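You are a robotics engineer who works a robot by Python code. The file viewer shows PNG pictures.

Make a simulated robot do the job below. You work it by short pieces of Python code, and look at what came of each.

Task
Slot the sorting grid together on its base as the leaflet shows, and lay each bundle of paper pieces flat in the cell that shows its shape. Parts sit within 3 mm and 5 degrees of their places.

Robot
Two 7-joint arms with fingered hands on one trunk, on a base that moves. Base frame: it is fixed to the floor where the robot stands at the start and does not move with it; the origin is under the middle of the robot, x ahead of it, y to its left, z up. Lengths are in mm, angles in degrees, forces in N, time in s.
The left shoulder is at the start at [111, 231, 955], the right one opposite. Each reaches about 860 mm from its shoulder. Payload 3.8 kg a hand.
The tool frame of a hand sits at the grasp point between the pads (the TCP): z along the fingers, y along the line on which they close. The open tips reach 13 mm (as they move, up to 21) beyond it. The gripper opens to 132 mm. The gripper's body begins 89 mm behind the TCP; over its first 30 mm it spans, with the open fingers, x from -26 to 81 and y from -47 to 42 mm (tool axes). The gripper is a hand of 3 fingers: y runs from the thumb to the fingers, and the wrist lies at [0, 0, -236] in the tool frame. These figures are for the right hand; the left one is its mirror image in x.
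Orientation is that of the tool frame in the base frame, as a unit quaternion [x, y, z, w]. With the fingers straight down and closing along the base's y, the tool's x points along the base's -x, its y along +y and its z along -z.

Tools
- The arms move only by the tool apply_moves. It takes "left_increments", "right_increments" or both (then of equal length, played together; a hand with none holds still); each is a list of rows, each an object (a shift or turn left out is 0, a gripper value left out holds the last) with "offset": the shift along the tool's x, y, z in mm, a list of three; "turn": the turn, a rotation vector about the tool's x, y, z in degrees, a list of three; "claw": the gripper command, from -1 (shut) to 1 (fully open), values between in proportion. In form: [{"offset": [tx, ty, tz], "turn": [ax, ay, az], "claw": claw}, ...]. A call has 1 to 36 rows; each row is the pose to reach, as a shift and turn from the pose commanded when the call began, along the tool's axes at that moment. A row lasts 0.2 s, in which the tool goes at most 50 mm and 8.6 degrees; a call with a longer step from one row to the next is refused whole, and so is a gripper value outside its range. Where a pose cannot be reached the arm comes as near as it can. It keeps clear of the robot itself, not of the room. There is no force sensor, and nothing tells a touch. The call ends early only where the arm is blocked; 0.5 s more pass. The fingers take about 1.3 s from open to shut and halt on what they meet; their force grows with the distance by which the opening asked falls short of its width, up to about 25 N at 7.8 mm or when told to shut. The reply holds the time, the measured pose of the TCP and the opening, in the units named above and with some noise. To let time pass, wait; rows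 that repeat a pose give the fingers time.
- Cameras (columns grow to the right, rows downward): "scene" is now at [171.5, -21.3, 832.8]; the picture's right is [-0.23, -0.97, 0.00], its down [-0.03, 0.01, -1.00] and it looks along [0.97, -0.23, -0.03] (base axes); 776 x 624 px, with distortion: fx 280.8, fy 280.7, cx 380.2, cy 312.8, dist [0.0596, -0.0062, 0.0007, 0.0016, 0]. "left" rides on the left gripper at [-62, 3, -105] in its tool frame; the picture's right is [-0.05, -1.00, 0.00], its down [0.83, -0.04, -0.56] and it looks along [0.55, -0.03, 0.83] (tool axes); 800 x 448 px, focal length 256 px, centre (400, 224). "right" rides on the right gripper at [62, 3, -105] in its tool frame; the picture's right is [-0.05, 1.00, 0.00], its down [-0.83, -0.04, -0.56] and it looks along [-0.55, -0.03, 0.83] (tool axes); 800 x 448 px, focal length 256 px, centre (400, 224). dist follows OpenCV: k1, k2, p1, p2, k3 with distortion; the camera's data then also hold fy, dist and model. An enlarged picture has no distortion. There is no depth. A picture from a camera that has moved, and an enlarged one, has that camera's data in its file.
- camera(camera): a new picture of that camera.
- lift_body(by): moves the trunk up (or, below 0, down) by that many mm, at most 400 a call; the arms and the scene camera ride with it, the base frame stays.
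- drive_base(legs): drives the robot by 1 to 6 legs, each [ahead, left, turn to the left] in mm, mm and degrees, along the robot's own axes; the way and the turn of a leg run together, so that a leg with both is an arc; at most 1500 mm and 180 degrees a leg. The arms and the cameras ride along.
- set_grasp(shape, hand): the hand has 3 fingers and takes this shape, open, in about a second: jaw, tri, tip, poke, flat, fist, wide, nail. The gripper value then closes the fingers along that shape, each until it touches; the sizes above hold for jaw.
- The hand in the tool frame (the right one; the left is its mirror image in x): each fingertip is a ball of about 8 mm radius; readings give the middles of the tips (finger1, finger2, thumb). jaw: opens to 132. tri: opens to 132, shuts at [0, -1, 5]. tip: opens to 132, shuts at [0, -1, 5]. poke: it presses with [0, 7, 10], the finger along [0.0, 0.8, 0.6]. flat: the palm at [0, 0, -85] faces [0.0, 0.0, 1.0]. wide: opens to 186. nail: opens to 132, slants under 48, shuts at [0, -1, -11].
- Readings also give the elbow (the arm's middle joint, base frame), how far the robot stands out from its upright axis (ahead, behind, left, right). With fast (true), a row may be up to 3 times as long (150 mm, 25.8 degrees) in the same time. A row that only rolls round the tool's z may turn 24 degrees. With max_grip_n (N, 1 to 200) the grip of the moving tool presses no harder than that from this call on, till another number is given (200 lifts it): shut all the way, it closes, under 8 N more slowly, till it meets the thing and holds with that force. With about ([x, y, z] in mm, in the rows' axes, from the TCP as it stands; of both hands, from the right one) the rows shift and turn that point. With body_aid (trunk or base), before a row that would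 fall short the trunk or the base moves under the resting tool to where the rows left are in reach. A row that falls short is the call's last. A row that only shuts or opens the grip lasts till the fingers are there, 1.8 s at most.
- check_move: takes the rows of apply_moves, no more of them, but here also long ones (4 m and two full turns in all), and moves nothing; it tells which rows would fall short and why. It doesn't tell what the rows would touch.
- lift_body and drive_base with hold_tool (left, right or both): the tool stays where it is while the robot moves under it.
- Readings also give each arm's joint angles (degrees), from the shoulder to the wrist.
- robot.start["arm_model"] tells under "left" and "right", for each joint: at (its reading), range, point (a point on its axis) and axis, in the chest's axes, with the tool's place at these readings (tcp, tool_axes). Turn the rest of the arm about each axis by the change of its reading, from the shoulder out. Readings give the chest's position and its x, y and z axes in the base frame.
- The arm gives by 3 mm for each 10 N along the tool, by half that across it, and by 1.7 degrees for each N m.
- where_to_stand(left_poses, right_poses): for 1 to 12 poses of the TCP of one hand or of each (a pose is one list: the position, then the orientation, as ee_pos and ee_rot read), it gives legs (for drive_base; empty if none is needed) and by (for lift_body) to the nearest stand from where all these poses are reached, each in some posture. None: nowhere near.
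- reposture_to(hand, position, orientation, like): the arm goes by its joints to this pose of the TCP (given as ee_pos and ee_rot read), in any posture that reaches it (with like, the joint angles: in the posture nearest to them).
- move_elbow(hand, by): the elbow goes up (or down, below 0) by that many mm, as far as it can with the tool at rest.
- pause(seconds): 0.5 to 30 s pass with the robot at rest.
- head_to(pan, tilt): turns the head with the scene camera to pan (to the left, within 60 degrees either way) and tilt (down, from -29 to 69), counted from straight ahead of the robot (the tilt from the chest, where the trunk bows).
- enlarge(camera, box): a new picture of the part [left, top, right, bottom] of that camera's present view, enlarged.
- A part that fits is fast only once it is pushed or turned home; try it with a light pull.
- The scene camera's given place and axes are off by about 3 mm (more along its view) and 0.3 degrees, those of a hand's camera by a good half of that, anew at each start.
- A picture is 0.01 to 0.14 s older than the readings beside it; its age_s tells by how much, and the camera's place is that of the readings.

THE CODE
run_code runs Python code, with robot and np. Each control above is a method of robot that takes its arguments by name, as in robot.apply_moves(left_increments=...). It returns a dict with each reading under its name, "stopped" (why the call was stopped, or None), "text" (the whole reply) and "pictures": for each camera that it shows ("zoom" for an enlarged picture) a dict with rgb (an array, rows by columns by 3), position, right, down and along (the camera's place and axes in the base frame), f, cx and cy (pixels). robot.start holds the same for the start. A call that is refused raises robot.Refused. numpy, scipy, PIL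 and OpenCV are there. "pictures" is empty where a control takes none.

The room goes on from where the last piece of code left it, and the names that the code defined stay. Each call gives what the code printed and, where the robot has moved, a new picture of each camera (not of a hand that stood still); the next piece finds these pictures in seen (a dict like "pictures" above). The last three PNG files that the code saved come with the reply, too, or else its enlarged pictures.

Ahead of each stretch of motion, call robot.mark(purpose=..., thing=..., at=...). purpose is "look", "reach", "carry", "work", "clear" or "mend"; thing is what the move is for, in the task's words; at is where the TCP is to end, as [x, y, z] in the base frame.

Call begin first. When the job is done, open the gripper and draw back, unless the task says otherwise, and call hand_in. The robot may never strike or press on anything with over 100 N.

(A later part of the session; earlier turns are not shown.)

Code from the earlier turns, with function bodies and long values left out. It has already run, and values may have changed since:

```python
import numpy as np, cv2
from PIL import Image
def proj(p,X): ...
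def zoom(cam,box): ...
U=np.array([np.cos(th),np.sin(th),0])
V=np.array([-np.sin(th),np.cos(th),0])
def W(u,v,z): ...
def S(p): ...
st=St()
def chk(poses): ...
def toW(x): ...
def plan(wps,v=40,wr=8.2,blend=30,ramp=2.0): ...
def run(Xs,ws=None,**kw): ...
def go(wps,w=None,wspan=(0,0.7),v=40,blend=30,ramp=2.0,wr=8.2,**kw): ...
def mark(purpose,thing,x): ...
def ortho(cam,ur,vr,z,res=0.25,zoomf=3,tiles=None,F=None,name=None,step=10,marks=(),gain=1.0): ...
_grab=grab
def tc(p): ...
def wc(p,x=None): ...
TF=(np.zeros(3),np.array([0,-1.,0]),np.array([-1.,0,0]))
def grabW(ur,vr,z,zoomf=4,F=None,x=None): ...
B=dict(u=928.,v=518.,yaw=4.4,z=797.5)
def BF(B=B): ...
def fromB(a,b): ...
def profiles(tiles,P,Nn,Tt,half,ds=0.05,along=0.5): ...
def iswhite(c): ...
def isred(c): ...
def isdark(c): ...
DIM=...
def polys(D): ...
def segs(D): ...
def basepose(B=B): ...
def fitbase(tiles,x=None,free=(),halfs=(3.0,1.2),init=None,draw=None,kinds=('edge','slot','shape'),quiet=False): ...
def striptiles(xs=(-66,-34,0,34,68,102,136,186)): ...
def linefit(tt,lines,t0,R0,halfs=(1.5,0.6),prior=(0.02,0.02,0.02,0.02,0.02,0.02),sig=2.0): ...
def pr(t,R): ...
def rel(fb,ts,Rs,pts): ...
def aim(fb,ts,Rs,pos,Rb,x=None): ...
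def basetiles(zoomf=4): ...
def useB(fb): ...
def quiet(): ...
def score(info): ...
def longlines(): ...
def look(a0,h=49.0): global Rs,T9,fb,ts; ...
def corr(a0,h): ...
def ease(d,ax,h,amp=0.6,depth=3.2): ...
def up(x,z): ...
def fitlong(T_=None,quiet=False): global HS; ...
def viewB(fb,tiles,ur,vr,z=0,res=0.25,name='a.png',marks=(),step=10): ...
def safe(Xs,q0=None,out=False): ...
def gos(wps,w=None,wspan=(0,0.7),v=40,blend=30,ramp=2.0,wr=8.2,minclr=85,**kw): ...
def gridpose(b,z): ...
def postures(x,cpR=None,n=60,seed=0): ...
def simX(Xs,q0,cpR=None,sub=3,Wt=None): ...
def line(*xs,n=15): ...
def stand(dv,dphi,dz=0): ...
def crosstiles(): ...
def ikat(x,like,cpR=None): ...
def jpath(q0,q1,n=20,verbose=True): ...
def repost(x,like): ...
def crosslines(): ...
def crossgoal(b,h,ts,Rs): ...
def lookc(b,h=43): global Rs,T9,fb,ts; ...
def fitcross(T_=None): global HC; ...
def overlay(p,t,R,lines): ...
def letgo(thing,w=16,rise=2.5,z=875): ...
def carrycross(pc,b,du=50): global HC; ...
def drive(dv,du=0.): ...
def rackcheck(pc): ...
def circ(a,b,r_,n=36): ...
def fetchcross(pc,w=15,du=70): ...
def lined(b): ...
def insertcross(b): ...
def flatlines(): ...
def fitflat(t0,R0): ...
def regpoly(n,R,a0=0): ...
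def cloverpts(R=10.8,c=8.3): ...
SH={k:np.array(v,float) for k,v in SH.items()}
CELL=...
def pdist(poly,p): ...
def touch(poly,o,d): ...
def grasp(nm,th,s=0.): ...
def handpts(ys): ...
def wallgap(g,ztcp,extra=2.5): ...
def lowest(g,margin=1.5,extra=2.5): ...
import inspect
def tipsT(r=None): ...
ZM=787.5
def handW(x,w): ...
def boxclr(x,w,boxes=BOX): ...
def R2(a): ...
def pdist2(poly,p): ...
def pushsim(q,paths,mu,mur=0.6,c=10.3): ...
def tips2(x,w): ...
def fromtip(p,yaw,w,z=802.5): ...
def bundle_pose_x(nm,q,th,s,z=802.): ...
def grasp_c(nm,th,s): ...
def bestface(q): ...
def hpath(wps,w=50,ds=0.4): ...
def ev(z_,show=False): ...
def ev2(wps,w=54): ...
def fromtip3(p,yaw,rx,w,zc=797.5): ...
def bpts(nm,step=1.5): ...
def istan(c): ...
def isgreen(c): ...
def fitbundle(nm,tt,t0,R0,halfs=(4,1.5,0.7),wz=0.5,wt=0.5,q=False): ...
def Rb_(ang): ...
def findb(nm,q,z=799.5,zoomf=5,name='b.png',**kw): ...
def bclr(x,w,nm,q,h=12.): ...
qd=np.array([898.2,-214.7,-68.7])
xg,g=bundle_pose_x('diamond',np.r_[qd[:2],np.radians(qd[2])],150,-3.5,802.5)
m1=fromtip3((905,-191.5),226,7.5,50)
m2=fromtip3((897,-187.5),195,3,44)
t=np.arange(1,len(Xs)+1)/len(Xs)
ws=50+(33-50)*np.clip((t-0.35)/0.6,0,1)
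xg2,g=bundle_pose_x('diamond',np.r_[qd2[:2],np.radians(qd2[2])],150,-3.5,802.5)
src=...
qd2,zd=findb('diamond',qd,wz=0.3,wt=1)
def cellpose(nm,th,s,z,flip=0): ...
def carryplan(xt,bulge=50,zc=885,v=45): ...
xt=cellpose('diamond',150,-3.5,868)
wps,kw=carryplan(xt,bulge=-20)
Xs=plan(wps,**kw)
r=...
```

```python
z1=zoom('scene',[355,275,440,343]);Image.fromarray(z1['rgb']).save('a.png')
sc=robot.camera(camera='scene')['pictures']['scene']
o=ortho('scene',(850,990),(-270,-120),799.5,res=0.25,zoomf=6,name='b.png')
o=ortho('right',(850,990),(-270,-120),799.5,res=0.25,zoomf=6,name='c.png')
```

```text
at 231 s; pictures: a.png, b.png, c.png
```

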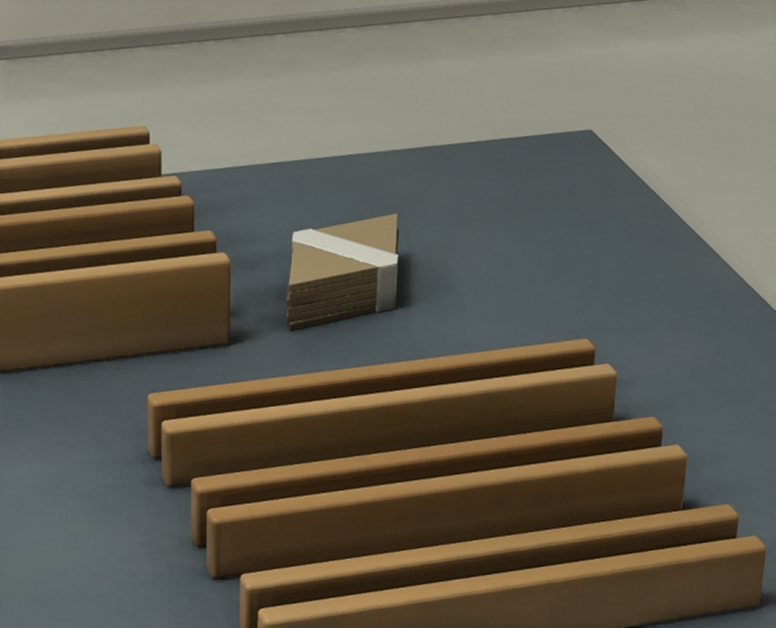

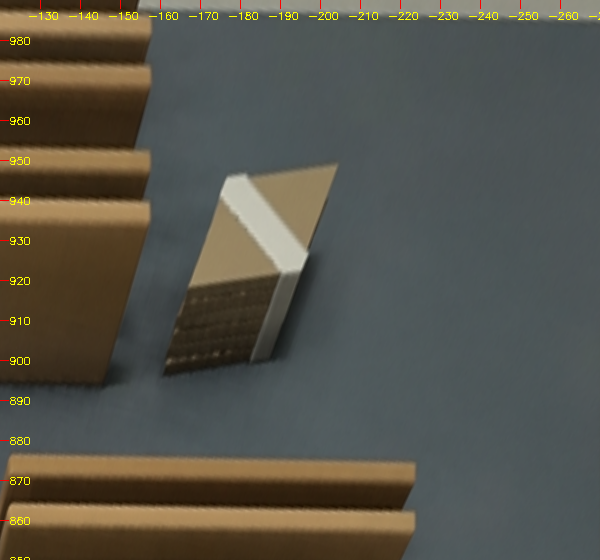

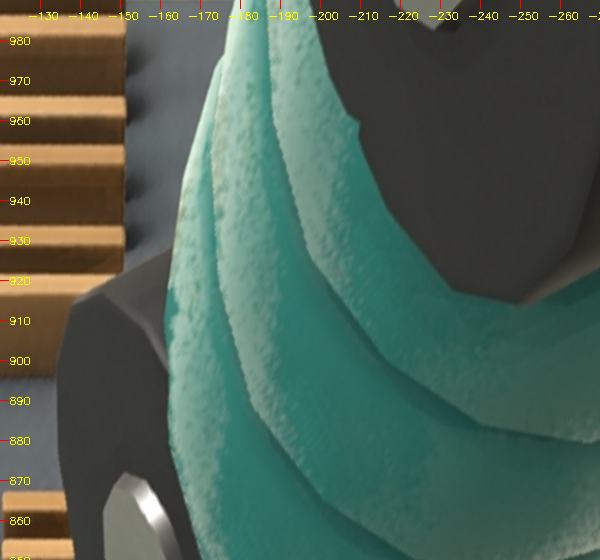

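```python
from scipy import ndimage as ndi
def inflate(poly,r=8.):
    an=np.radians(np.arange(0,360,3));ring=np.c_[np.cos(an),np.sin(an)]*r
    A=poly;Bv=np.roll(poly,-1,0);pts=[]
    for a,b in zip(A,Bv):
        n=max(int(np.linalg.norm(b-a)/0.25),1);pts.append(a+(b-a)*np.arange(n)[:,None]/n)
    return np.vstack(pts)
def Gmap(nm,ss=np.arange(-16,16.01,0.5),ths=np.arange(0,360,1.5)):
    P=inflate(SH[nm]);Y=np.zeros((3,len(ths),len(ss)))
    for i,th in enumerate(ths):
        d=np.array([np.cos(np.radians(th)),np.sin(np.radians(th))]);x=np.array([-d[1],d[0]]);px,py=P@x,P@d
        for k,(o,sg) in enumerate(((-12,1),(12,1),(0,-1))):
            dx=px[None]-(ss[:,None]+o);Y[k,i]=np.where(np.abs(dx)<8,sg*py[None]+np.sqrt(np.maximum(64-dx*dx,0)),-30).max(1)
    return Y,ss,ths
def springw(Y,F=8.,k=3.2):
    # energy at a given squeeze, as a width: fingers on springs with one common aim
    d=np.abs(Y[0]-Y[1]);m=(Y[0]+Y[1])/2;e=F/2/k
    return np.where(d<2*e,m+d*d/(8*e),np.maximum(Y[0],Y[1])-e/2)+Y[2]-16
def minima(G,ss,ths):
    out=[];G3=np.vstack([G,G,G]);n=len(ths);mn=ndi.minimum_filter(G3,5,mode='nearest')[n:2*n]
    for i,j in zip(*np.where((G<=mn)&(G>8))):
        if j in(0,len(ss)-1):continue
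        lo,hi=0,12.
        for _ in range(9):
            h=(lo+hi)/2;lab,_n=ndi.label(G3<=G[i,j]+h,np.ones((3,3)));m=lab==lab[n+i,j]
            if G3[m].min()<G[i,j]-0.4 or m[:,0].any() or m[:,-1].any():hi=h
            else:lo=h
        if lo>0.02:out.append((float(ths[i]),float(ss[j]),round(float(G[i,j]),1),round(lo,2)))
    return out
GM={}
for nm in SH:
    GM[nm]=Y,ss,ths=Gmap(nm)
    for lab,G in(('spring',springw(Y)),('force',(Y[0]+Y[1])/2+Y[2]-16)):
        m=[o for o in minima(G,ss,ths) if o[0]<=180];print(nm,lab,m[:14] if nm!='circle' else m[:2])
```

```text
diamond spring []
diamond force []
pentagon spring [(0.0, 0.0, 31.2, 4.83), (72.0, 0.0, 31.2, 4.83), (144.0, 0.0, 31.2, 4.83)]
pentagon force []
triangle spring [(0.0, 0.0, 24.7, 10.76), (120.0, 0.0, 24.7, 10.76)]
triangle force [(25.5, -10.5, 8.6, 0.7), (94.5, 10.5, 8.6, 0.7), (145.5, -10.5, 8.6, 0.7)]
square spring []
square force []
hexagon spring []
hexagon force []
clover spring [(0.0, 0.0, 35.8, 0.05), (15.0, 6.5, 32.9, 2.3), (45.0, 0.0, 40.6, 0.02), (75.0, -6.5, 32.9, 2.3), (90.0, 0.0, 35.8, 0.05), (105.0, 6.5, 32.9, 2.3), (135.0, 0.0, 40.6, 0.02), (165.0, -6.5, 32.9, 2.3), (180.0, 0.0, 35.8, 0.05)]
clover force [(0.0, 0.0, 35.8, 0.05), (90.0, 0.0, 35.8, 0.05), (180.0, 0.0, 35.8, 0.05)]
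circle spring [(1.5, -0.5, 34.7, 0.82), (6.0, 0.5, 34.7, 0.82)]
circle force []
rectangle spring []
rectangle force []
trapezoid spring []
trapezoid force [(94.5, 8.0, 10.7, 1.12)]
kite spring [(67.5, -2.0, 22.1, 5.62), (159.0, 5.5, 26.5, 2.13)]
kite force []
at 231 s; pictures: none, as the robot has not moved
```

```python
bt=basetiles()
try:
    fb=fitbase(bt,halfs=(5,3,1.2))
    mk=[np.array(CELL[n])+SH[n] for n in SH]
    viewB(fb,bt,(-100,100),(-200,60),0,res=0.3,name='a.png',marks=mk)
except Exception as e:print('fail',e)
print(DIM)
```

```text
base fit n 150 mad 0.02 | centre [929.67 520.95 800.18] yaw 4.565 tilt [0.06 0.4 ] {} {'circle': 24, 'clover0': 4, 'clover2': 8, 'diamond': 41, 'edge': 39, 'rect': 21, 'slot': 13}
{'wa': 94.77536071700926, 'wb': 194.6665826168162, 'sa': 3.367699672451862, 'sb': 15.241874050700934, 'ra': 8.288774880147077, 'rb': 22.095585799617798, 'tR': 25.632022644717928, 'da': 14.389765901560985, 'db': 24.571014187401083, 'sq': 16.49495785613099, 'za0': -44.321022051070564, 'za1': -23.747860665438946, 'zb0': 23.42327086778708, 'zb1': 11.690345103711808}
at 231 s; pictures: a.png
```

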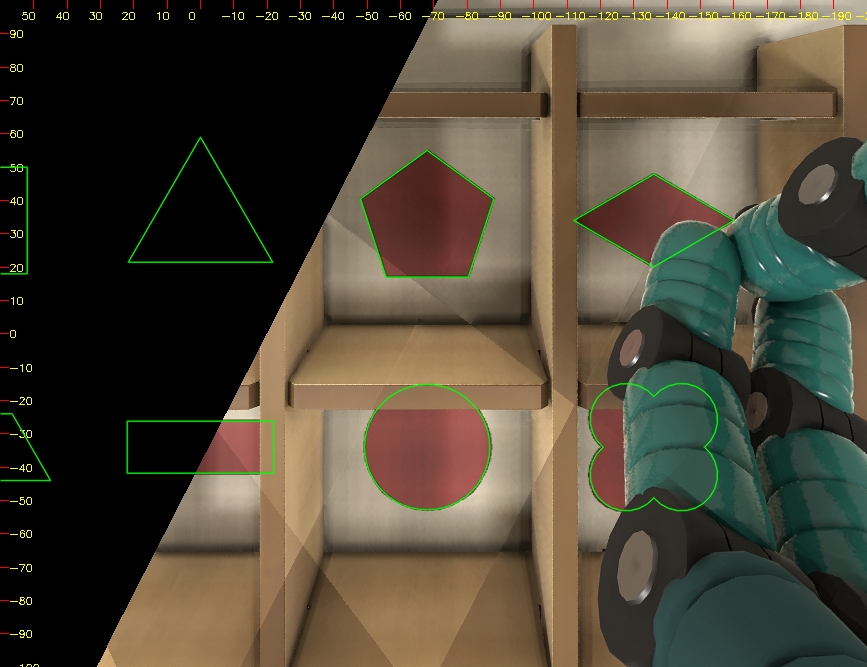

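```python
B.update(u=929.7,v=520.9,z=800.2,yaw=4.55)
def gpose(nm,q,th,s,z):return bundle_pose_x(nm,np.r_[q[:2],np.radians(q[2])],th,s,z)[0]
qd=np.array([929.5,-182,39.])
xa=gpose('diamond',qd,150,-6,826);print(xa,boxclr(up(xa,801),34),grasp_c('diamond',150,-6),lowest(grasp_c('diamond',150,-6)))
def reachplan(xa,bulge=0,zc=880,v=48):
    x0=st.x;mid=(x0+xa)/2;mid[2]=zc;mid[0]+=bulge;mid[4:]=0
    d=(mid-x0)[:2];d/=np.linalg.norm(d);e=(xa-mid)[:2];e/=np.linalg.norm(e)
    pre=[] if x0[2]>864 else [up(x0,872)]
    return pre+[np.r_[x0[:2]+d*50,zc,x0[3]+(mid[3]-x0[3])*0.12,0,0],mid,np.r_[xa[:2]-e*35,xa[2]+28,xa[3]+(mid[3]-xa[3])*0.08,0,0],xa],dict(v=[16]*len(pre)+[35,v,v,25],blend=[8]*len(pre)+[25,90,25,0])
wps,kw=reachplan(xa,bulge=-30)
mark('mend','diamond bundle',up(xa,801))
r=gos(wps,w=34,wspan=(0.15,0.7),**kw)
qd,zd=findb('diamond',qd,wz=0.3,wt=1,halfs=(5,3,1.5,0.7))
```

```text
[ 928.27 -176.12  826.    279.      0.      0.  ] [15.1 25.4 15.1] {'d': array([-0.87,  0.5 ]), 'x': array([-0.5 , -0.87]), 'tcp': array([2.74, 5.35]), 'y': (np.float64(19.999999999999645), np.float64(19.999999999999645), np.float64(19.999999999999645)), 'w': np.float64(23.99999999999929), 'n': (np.float64(-0.07799254086359564), np.float64(-0.077992540863602), np.float64(-0.077992540863602)), 'vertex': (False, False, False)} 54.5
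t 234.4 stop None | meas [ 927.13 -177.03  826.6   278.82    0.17    0.16] | err [-1.14 -0.91  0.6  -0.18  0.17  0.16] | w 33.7 | q [ 79.  57. -90.  46. -74.  69.  73.] elb [ 780.   63. 1160.] clr 240 chest z 1180
diamond fit n 74 of 74 mad 0.03 mean edge 0.01 change [0.03 2.84 0.06 0.05 0.01 0.97 0.  ]
diamond at [ 927.74 -179.77  799.56] angle 39.97
at 234 s; pictures: scene, left, b.png
```

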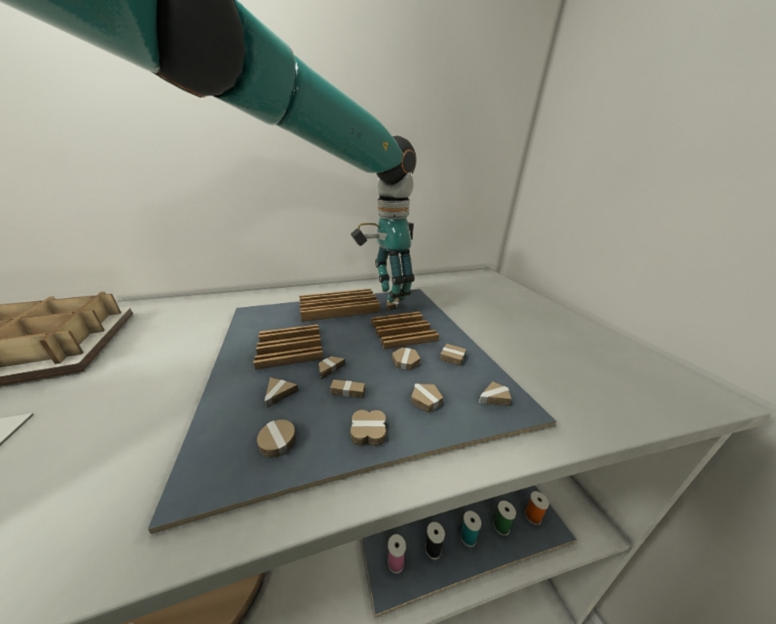

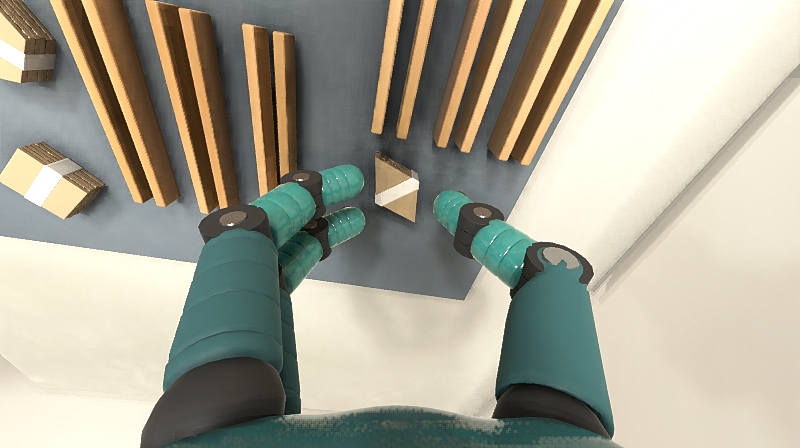

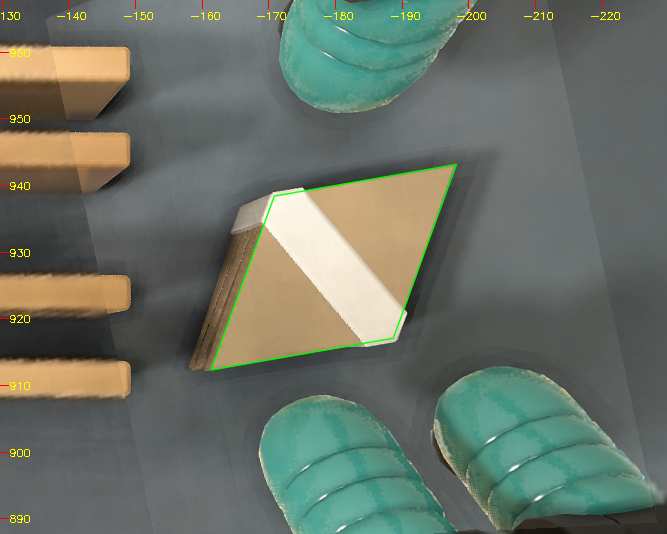

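```python
xg=gpose('diamond',qd,150,-6,801.3)
r=gos([xg],v=10)
qd2,zd=findb('diamond',qd,wz=0.1,wt=1)
def offs(nm,q,th,s):
    x=gpose(nm,q,th,s,st.x[2]);_,R=toW(st.x);d=R.T@(W(*x[:3])-W(*st.x[:3]));print('needed in tool x,y',d[:2].round(2),'yaw %.2f'%((x[3]-st.x[3]+180)%360-180));return x
xg2=offs('diamond',qd2,150,-6);print(tipsT())
tl=grabW((890,965),(-210,-145),796,zoomf=5);tt=[tc(t) for t in tl]
ring=np.c_[np.cos(np.linspace(0,6.283,40)),np.sin(np.linspace(0,6.283,40))]*8
print(TF)
```

```text
t 235.6 stop None | meas [ 925.63 -176.22  802.4   279.96    0.09    0.24] | err [-0.77 -2.31  1.1  -0.01  0.09  0.24] | w 34.2 | q [ 76.  54. -90.  43. -74.  68.  73.] elb [ 774.   61. 1144.] clr 238 chest z 1181
diamond fit n 74 of 74 mad 0.04 mean edge 0.01 change [ 0.18  1.17 -0.07  0.08  0.01 -0.07 -0.  ]
diamond at [ 927.13 -178.76  799.43] angle 39.89
needed in tool x,y [-1.1   0.42] yaw -0.07
[[-12.   24.2   4.5]
 [ 12.5  25.    5.1]
 [  0.7 -26.4   4.6]]
(array([0., 0., 0.]), array([ 0., -1.,  0.]), array([-1.,  0.,  0.]))
at 236 s; pictures: scene, left, b.png
```

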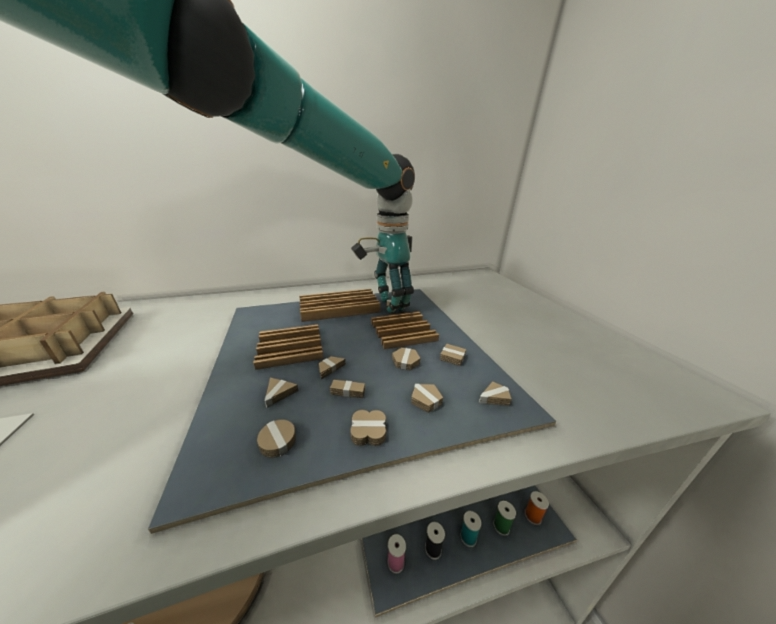

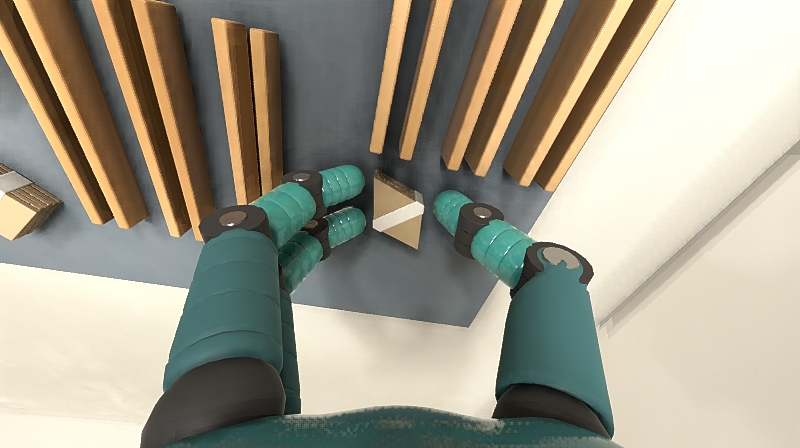

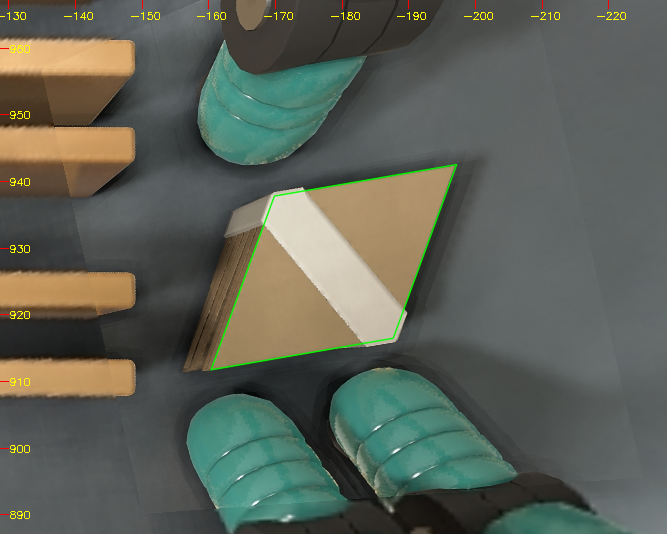

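```python
def balls(w,name='a.png',z=1.9,extra=()):
    tl=_grab('left',np.array([toW(st.x)[0]+toW(st.x)[1]@np.array([a,b,z]) for a in np.arange(-30,31,5) for b in np.arange(-40,41,5)]),5,base=wc(robot.camera(camera='left')['pictures']['left']))
    tt=[tc(t) for t in tl];cam=tt[0]['position'];mk=[]
    for c in((-12,w/2+7.3,5.2),(12,w/2+7.3,5.2),(0,-w/2-8.6,4.3)):
        c=np.array(c);d=c-cam;L=np.linalg.norm(d);d/=L;e1=np.cross(d,[0,1,0]);e1/=np.linalg.norm(e1);e2=np.cross(d,e1);an=np.linspace(0,6.283,60)
        rays=d+np.tan(np.arcsin(8/L))*(np.outer(np.cos(an),e1)+np.outer(np.sin(an),e2));X=cam+rays*((z-cam[2])/rays[:,2:3]);mk.append(np.c_[-X[:,1],-X[:,0]])
    o=ortho('left',(-42,42),(-35,35),-z,res=0.1,tiles=tt,F=TF,name=name,marks=mk+list(extra));return tt
tt=balls(34)
```

```text
at 236 s; pictures: a.png
```

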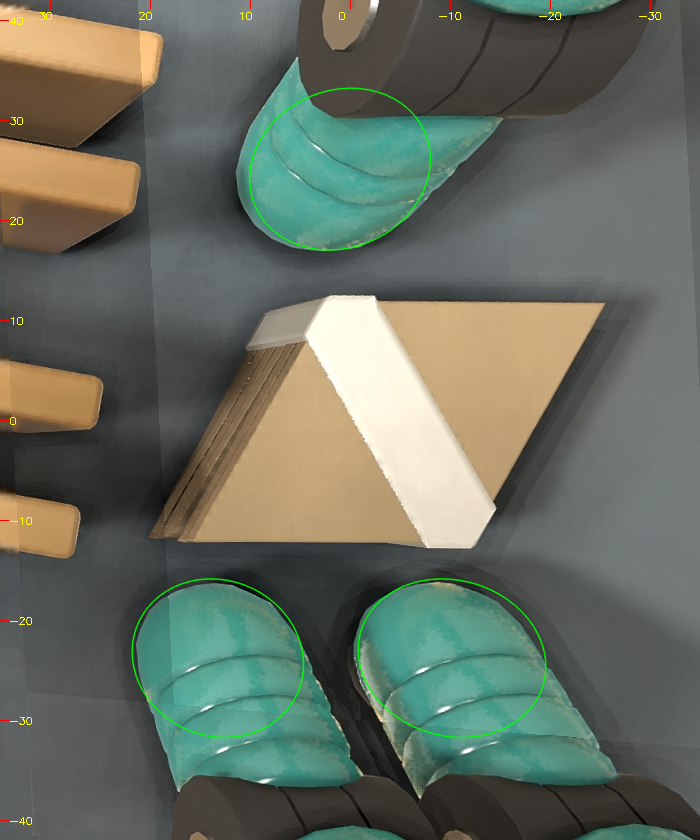

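```python
def inhand(nm,th,s,t0=None,R0=None,q=False,zoomf=6,**kw):
    g=grasp_c(nm,th,s)
    if t0 is None:
        ca=np.r_[g['x'][0],g['d'][0],0];R0=np.stack([ca,np.cross([0,0,-1.],ca),[0,0,-1.]],1);t0=np.r_[0,0,1.9]-R0@np.r_[g['tcp'],0]
    rr=robot.camera(camera='left');base=rr['pictures']['left'];c=tc(base);uv=proj(c,t0)[0]
    zz=robot.enlarge(camera='left',box=[int(uv[0]-89),int(uv[1]-50),int(uv[0]+89),int(uv[1]+50)]);tt=[c,tc(zz['pictures']['zoom'])]
    t,R=fitbundle(nm,tt,t0,R0,q=q,**{**dict(wz=0.05,wt=0.05,halfs=(3,1.5,0.7)),**kw})
    print('  t=%.1f in hand'%zz.get('time',np.nan),t.round(2),'yaw %.2f'%np.degrees(np.arctan2(R[1,0],R[0,0])),'tilt',np.degrees(np.arcsin(R[:2,2])).round(1))
    return t,R,tt
print([k for k in st.r if not k.startswith(('left','right'))])
tb,Rb,tt=inhand('diamond',150,-6)
_,R=toW(st.x);xg2=st.x+np.r_[S(R@np.array([-0.85,0.3,0])),0,0,0]
r=run([xg2,xg2],[None,0],max_grip_n=2);print(tipsT())
tb,Rb,tt=inhand('diamond',150,-6)
```

```text
['stopped', 'text', 't', 'trunk travel left (down, up)', 'robot x, y, heading', 'stands out', 'chest position', 'chest axes', 'head pan, tilt', 'pictures']
diamond fit n 74 of 74 mad 0.02 mean edge 0.00 change [ 0.4   1.54  0.74  1.45  0.57 -0.49  0.03]
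  t=nan in hand [4.47 0.12 1.16] yaw -119.52 tilt [ 1.  -1.2]
t 236.4 stop None | meas [ 926.71 -174.56  803.3   280.12    0.41    0.4 ] | err [ 0.75 -1.43  2.    0.15  0.41  0.4 ] | w 21.5 | q [ 76.  55. -90.  44. -74.  67.  73.] elb [ 775.   60. 1144.] clr 238 chest z 1181
[[-11.6  18.8   5.3]
 [ 12.3  18.1   4.6]
 [ -0.1 -21.    5.2]]
diamond fit n 66 of 74 mad 0.01 mean edge -0.00 change [ 0.81  0.34 -0.04  1.07  0.98  1.5   0.03]
  t=nan in hand [ 5.3  -0.83  1.94] yaw -121.51 tilt [ 0.4 -1.4]
at 236 s; pictures: scene, left, 1255_zoom.png, 1258_zoom.png
```

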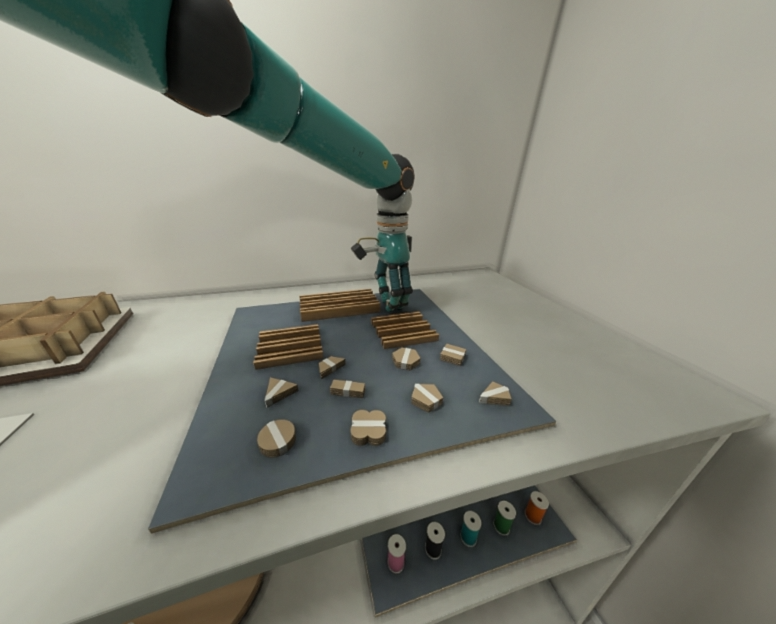

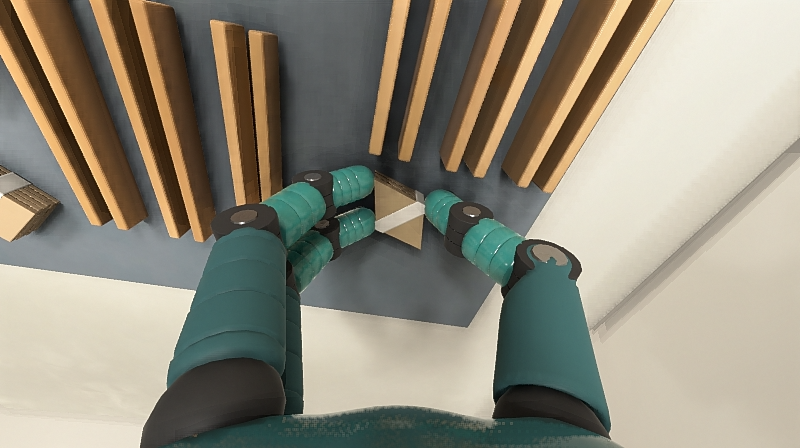

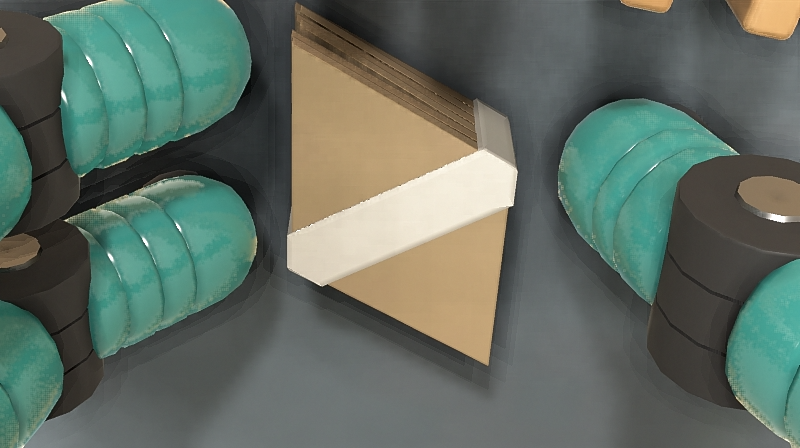

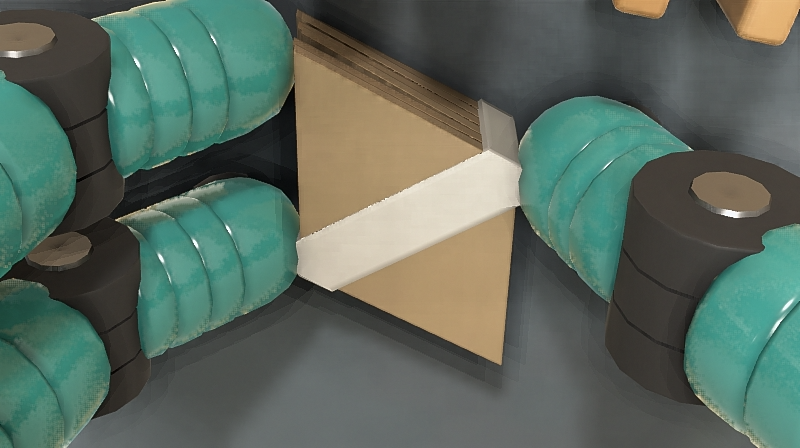

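```python
xt=cellpose('diamond',150,-6,868)
mark('carry','diamond bundle',xt)
r=go([up(st.x,816.5)],v=6,ramp=1.5);print(tipsT())
tb2,Rb2,tt=inhand('diamond',150,-6,tb,Rb)
```

```text
t 237.9 stop None | meas [ 926.58 -175.4   816.2   279.96    0.24    0.08] | err [ 0.62 -2.28 -0.3  -0.01  0.24  0.08] | w 21.2 | q [ 78.  56. -90.  46. -74.  68.  74.] elb [ 778.   66. 1152.] clr 238 chest z 1180
[[-11.6  18.8   5.3]
 [ 12.3  18.1   4.6]
 [  0.1 -20.2   4. ]]
diamond fit n 68 of 74 mad 0.03 mean edge -0.00 change [-0.11  0.64  0.81 -1.26 -0.88 -0.02  0.03]
  t=nan in hand [ 4.82 -0.42  1.11] yaw -121.49 tilt [-0.2  0. ]
at 238 s; pictures: scene, left, 1262_zoom.png
```

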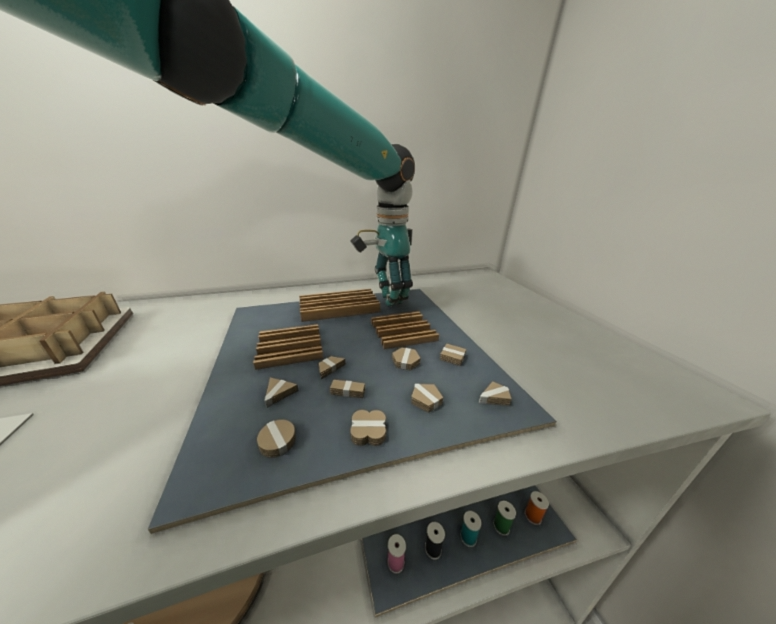

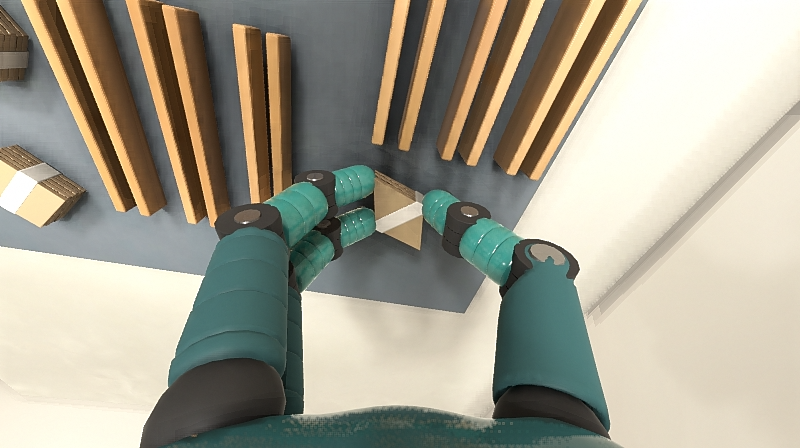

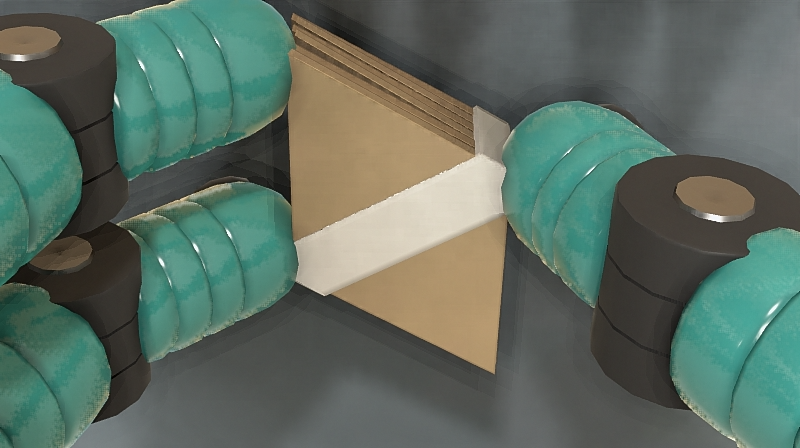

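```python
r=robot.pause(seconds=1.0);st.r=r;print(r['t'],r['left_grip_width'],tipsT())
tb3,Rb3,tt=inhand('diamond',150,-6,tb2,Rb2)
```

```text
238.9 19.7 [[-11.6  18.8   5.3]
 [ 11.8  18.    7. ]
 [  0.  -19.6   4.9]]
diamond fit n 68 of 74 mad 0.03 mean edge -0.00 change [ 0.49 -0.48 -0.79  2.86 -0.07  0.11  0.04]
  t=nan in hand [ 4.98 -1.09  1.9 ] yaw -121.60 tilt [ 2.3 -1.4]
at 239 s; pictures: scene, 1266_zoom.png
```

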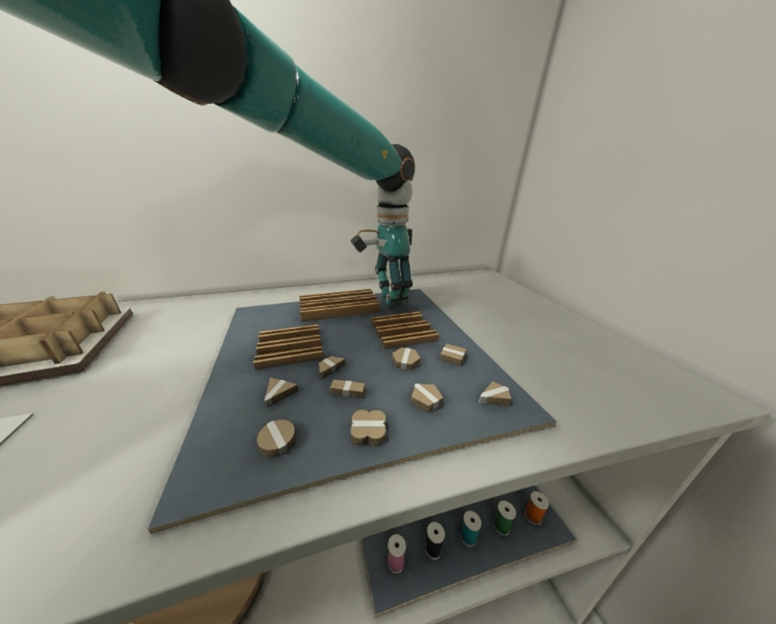

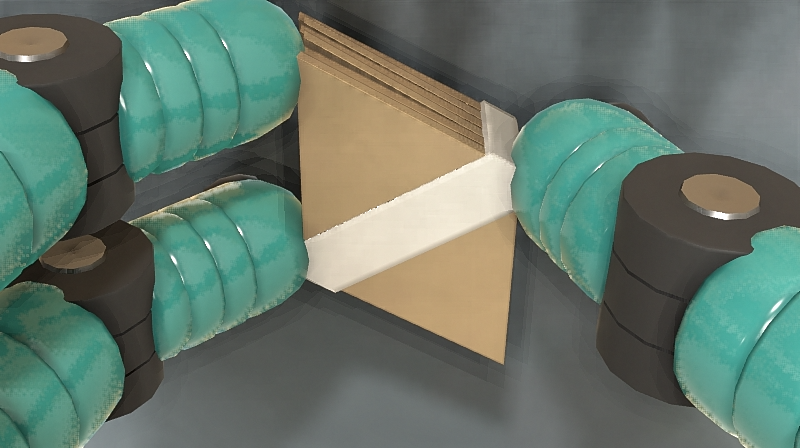

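```python
def shot(box=(311,160,489,260)):
    zz=robot.enlarge(camera='left',box=list(box));return zz['pictures']['zoom']
A0=shot()
mark('mend','diamond bundle',st.x)
r=run([st.x.copy()],[17.5],max_grip_n=200);print(tipsT())
tb4,Rb4,tt=inhand('diamond',150,-6,tb3,Rb3);A1=shot()
r=robot.pause(seconds=0.8);st.r=r;print(r['t'],r['left_grip_width'],tipsT())
tb5,Rb5,tt=inhand('diamond',150,-6,tb4,Rb4);A2=shot()
for n,a in zip('abc',(A0,A1,A2)):Image.fromarray(a['rgb']).save(n+'.png')
```

```text
t 239.6 stop None | meas [ 926.29 -175.47  816.    279.96    0.24    0.08] | err [ 0.33 -2.34 -0.5  -0.01  0.24  0.08] | w 21.1 | q [ 78.  56. -90.  46. -74.  68.  74.] elb [ 778.   66. 1152.] clr 238 chest z 1180
[[-11.8  17.9   4.2]
 [ 12.9  17.    5.1]
 [  0.3 -19.7   3.4]]
diamond fit n 67 of 74 mad 0.03 mean edge -0.00 change [-0.11  0.37  1.2  -0.43 -0.18 -0.29  0.03]
  t=nan in hand [ 4.78 -0.84  0.69] yaw -121.30 tilt [ 2. -1.]
240.4 20.2 [[-12.8  17.9   4.3]
 [ 12.9  17.    5.1]
 [  0.3 -19.7   3.4]]
diamond fit n 66 of 74 mad 0.03 mean edge 0.00 change [ 0.01  0.03  0.04 -0.66  0.38  0.02  0.03]
  t=nan in hand [ 4.75 -0.84  0.65] yaw -121.33 tilt [ 1.3 -1. ]
at 240 s; pictures: scene, a.png, b.png, c.png
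```

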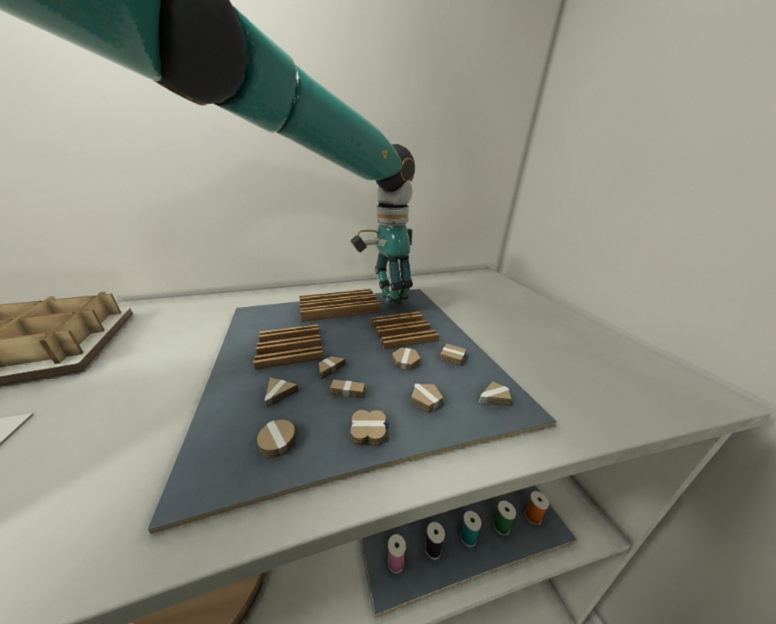

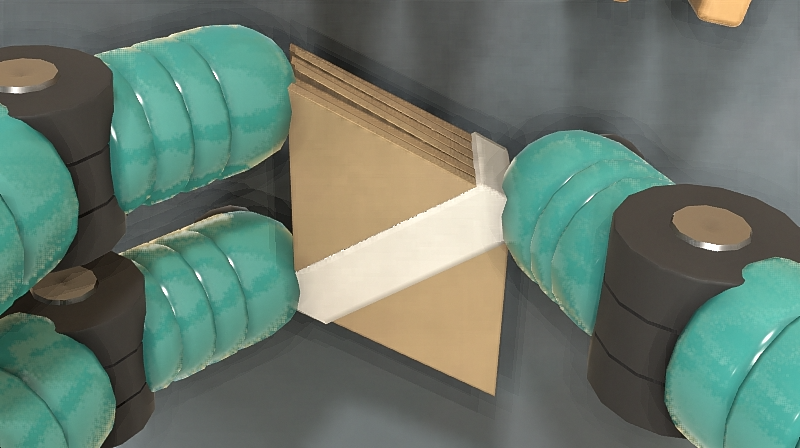

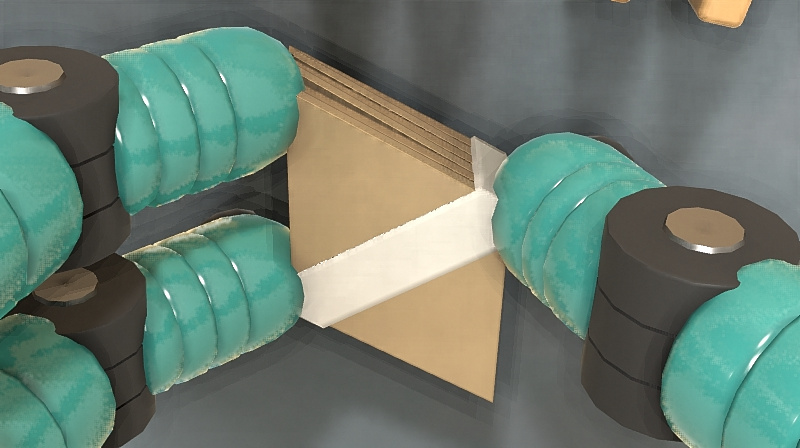

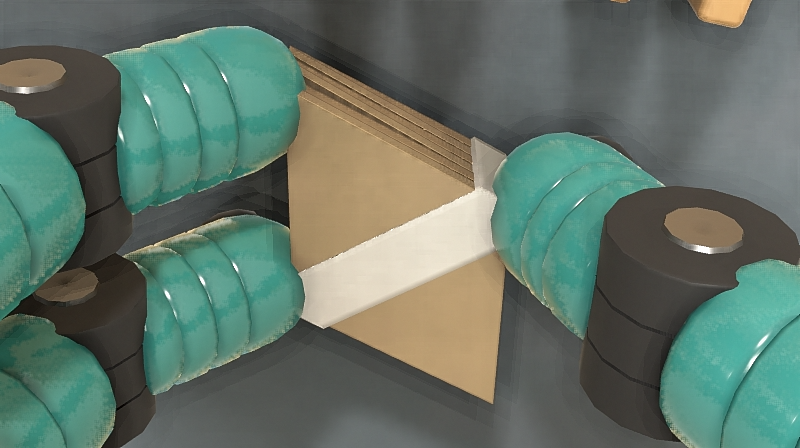

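```python
def placepose(nm,t,R,z,flip=0,ref=None,Bc=None):
    Bc=Bc or B;o,A,Bv=BF(Bc);a,b=CELL[nm];c=S(o+a*A+b*Bv)
    yaw=Bc['yaw']+flip+np.degrees(np.arctan2(R[1,0],R[0,0]))
    if ref is not None:yaw+=360*round((ref-yaw)/360)
    x=np.array([0,0,z,yaw,0,0.]);_,Rt=toW(x);x[:2]=c[:2]-S(Rt@(t-6*R[:,2]))[:2]
    Rw=Rt@R;assert abs((np.degrees(np.arctan2(Rw[:,0]@V,Rw[:,0]@U))-Bc['yaw']-flip+180)%360-180)<0.3
    return x
xt=placepose('diamond',tb5,Rb5,868,ref=245);print(xt)
def carryplan(xt,bulge=50,zc=885,v=45,z1=834):
    x0=st.x;mid=(x0+xt)/2;mid[2]=zc+5;mid[0]+=bulge;mid[4:]=0
    d=(mid-x0)[:2];d/=np.linalg.norm(d);e=(xt-mid)[:2];e/=np.linalg.norm(e)
    return [up(x0,z1),np.r_[x0[:2]+d*70,zc-15,x0[3]+(mid[3]-x0[3])*0.2,0,0],mid,np.r_[xt[:2]-e*45,zc,xt[3]+(mid[3]-xt[3])*0.1,0,0],xt],dict(v=[14,30,v,v,22],blend=[12,30,90,25,0])
wps,kw=carryplan(xt,bulge=-25,z1=842)
mark('carry','diamond bundle',up(xt,855))
r=gos(wps,**kw);print(tipsT())
tb,Rb,tt=inhand('diamond',150,-6,tb5,Rb5)
bt=basetiles();fb=fitbase(bt,halfs=(3,1.2))
```

```text
[975.81 392.48 868.   243.22   0.     0.  ]
t 244.4 stop None | meas [977.39 390.94 868.6  243.34   0.1    0.05] | err [ 1.58 -1.53  0.6   0.12  0.1   0.05] | w 20.2 | q [  68.  119. -125.   74.  -37.   47.  -25.] elb [ 740.  380. 1289.] clr 196 chest z 1181
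[[-12.8  17.9   4.3]
 [ 12.9  17.    5.1]
 [  0.3 -19.7   3.4]]
diamond fit n 64 of 74 mad 0.04 mean edge -0.00 change [-0.53 -0.83 -1.5  -0.06 -0.39  0.06  0.06]
  t=nan in hand [ 5.71 -0.79  2.16] yaw -121.38 tilt [ 1.4 -0.6]
base fit n 137 mad 0.033 | centre [930.59 521.09 799.65] yaw 4.290 tilt [0.29 0.39] {} {'circle': 24, 'diamond': 32, 'edge': 35, 'rect': 34, 'slot': 12}
at 244 s; pictures: scene, left, 1289_zoom.png, 1290_zoom.png, 1291_zoom.png
```

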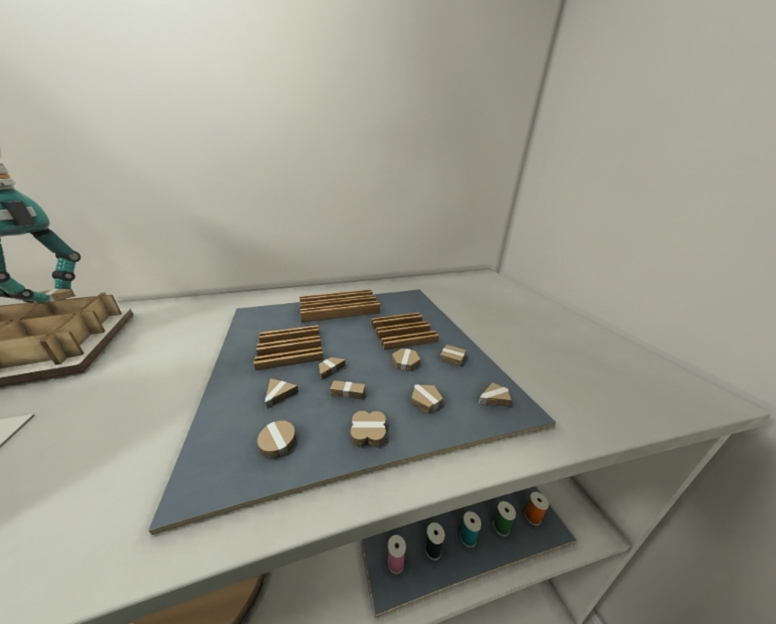

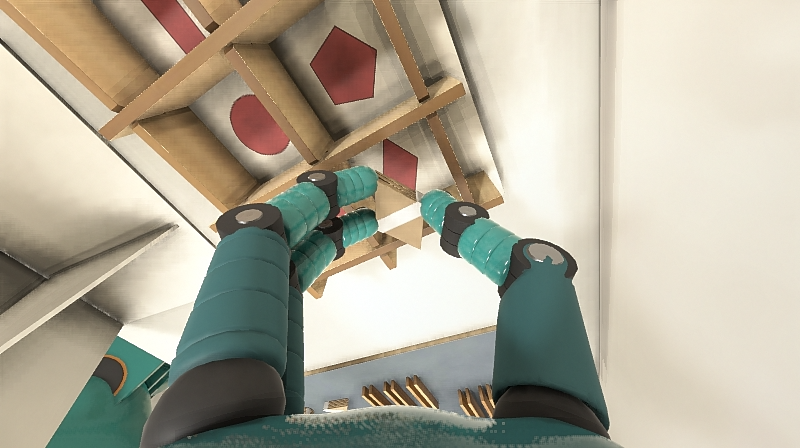

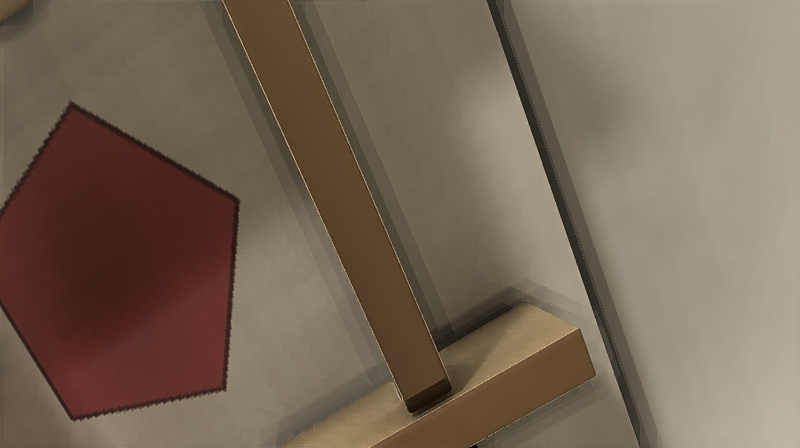

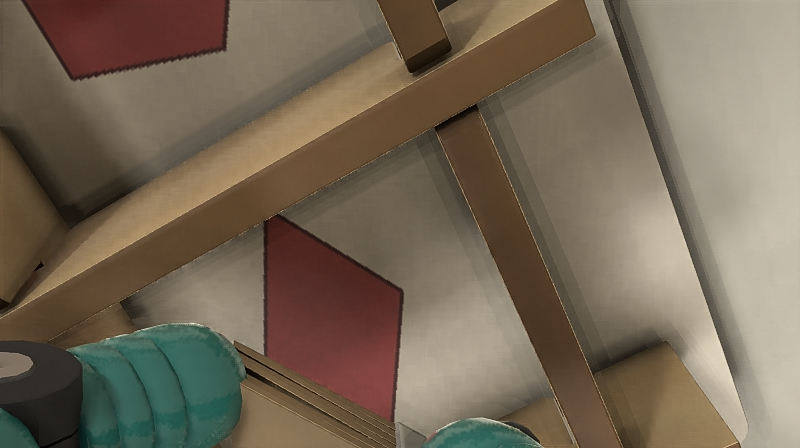

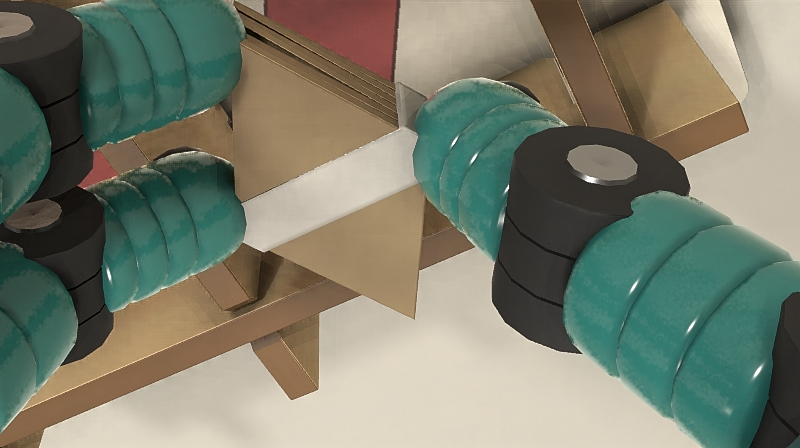

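```python
def atz(t,z):
    cam=tc(robot.camera(camera='left')['pictures']['left'])['position'];return cam+(t-cam)*(z-cam[2])/(t[2]-cam[2])
def Bfrom(fb,nm):
    a,b=CELL[nm];c=S(fb['bp']+fb['bR']@np.array([a,b,0.]));y=np.radians(fb['yaw']);o=c[:2]-R2(y)@np.array([a,b])
    return dict(u=o[0],v=o[1],z=c[2],yaw=fb['yaw'])
def gridclr(x,w,Bc):
    Q,r_=handW(x,w);ab=(Q[:,:2]-[Bc['u'],Bc['v']])@R2(np.radians(Bc['yaw']))
    da=np.abs(ab[:,:1]-np.array([-68,0,68])).min(1)-3;db=np.abs(ab[:,1:]-np.array([-170,-102,-34,34,102,170])).min(1)-3
    return (np.hypot(np.maximum(np.minimum(da,db),0),np.maximum(Q[:,2]-Bc['z']-40,0))-r_).min()
def relpose(nm,t,R,Bc,wo,flip=0,margin=1.5):
    x=placepose(nm,t,R,Bc['z']+60,flip=flip,ref=st.x[3],Bc=Bc)
    while min(gridclr(x-[0,0,0.5,0,0,0],w,Bc) for w in(wo,wo-5,wo-10))>margin:x[2]-=0.5
    print('release',x.round(2),'drop %.1f'%(x[2]-t[2]-12-Bc['z']));return x
Bc=Bfrom(fb,'diamond');print(Bc)
tb=atz(tb,1.2);print(tb)
xr=relpose('diamond',tb,Rb,Bc,30)
r=gos([xr],v=6,ramp=1.5)
mark('clear','diamond bundle',up(xr,872))
r=run([xr]*3,[21.5,25.5,30])
def checkcell(nm,flip=0,name='b.png',Bc=None):
    a,b=CELL[nm];bt=basetiles();fb=fitbase(bt,halfs=(3,1.2),init=None);Bc=Bfrom(fb,nm)
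    o,A,Bv=BF(Bc);c=S(o+a*A+b*Bv)
    q,z=findb(nm,(c[0],c[1],Bc['yaw']+flip),z=Bc['z']+12,name=name,wz=0.3,wt=1,halfs=(6,3,1.5,0.7))
    d=(q[:2]-c[:2])@R2(np.radians(Bc['yaw']));print('==>',nm,'off a,b',d.round(2),'turn %.1f'%(q[2]-Bc['yaw']-flip),'top %.1f'%(z-Bc['z']));return d
try:checkcell('diamond')
except Exception as e:print(e)
```

```text
{'u': np.float64(930.5912409563272), 'v': np.float64(521.0950139467861), 'z': np.float64(798.8954379199347), 'yaw': np.float64(4.289950411028336)}
[ 5.1  -0.76  1.2 ]
release [976.31 392.74 852.9  242.91   0.     0.  ] drop 40.8
t 245.7 stop None | meas [977.09 389.96 853.4  242.72   0.     0.  ] | err [ 0.78 -2.78  0.5  -0.19  0.    0.  ] | w 20.2 | q [  67.  116. -128.   74.  -33.   45.  -28.] elb [ 751.  373. 1280.] clr 191 chest z 1181
t 246.9 stop None | meas [977.03 390.25 853.6  242.72   0.     0.  ] | err [ 0.72 -2.48  0.7  -0.19  0.    0.  ] | w 28.5 | q [  67.  116. -128.   74.  -33.   45.  -28.] elb [ 749.  373. 1284.] clr 191 chest z 1181
base fit n 114 mad 0.013 | centre [929.98 520.96 799.49] yaw 4.584 tilt [0.08 0.36] {} {'circle': 22, 'diamond': 21, 'edge': 38, 'rect': 19, 'slot': 14}
diamond fit n 63 of 74 mad 0.06 mean edge -0.05 change [  5.3    6.75  -0.91   0.07  -0.01 -15.78  -0.02]
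diamond at [979.49 395.27 809.78] angle -11.19
==> diamond off a,b [5.3  6.75] turn -15.8 top 11.1
at 247 s; pictures: scene, left, b.png
```

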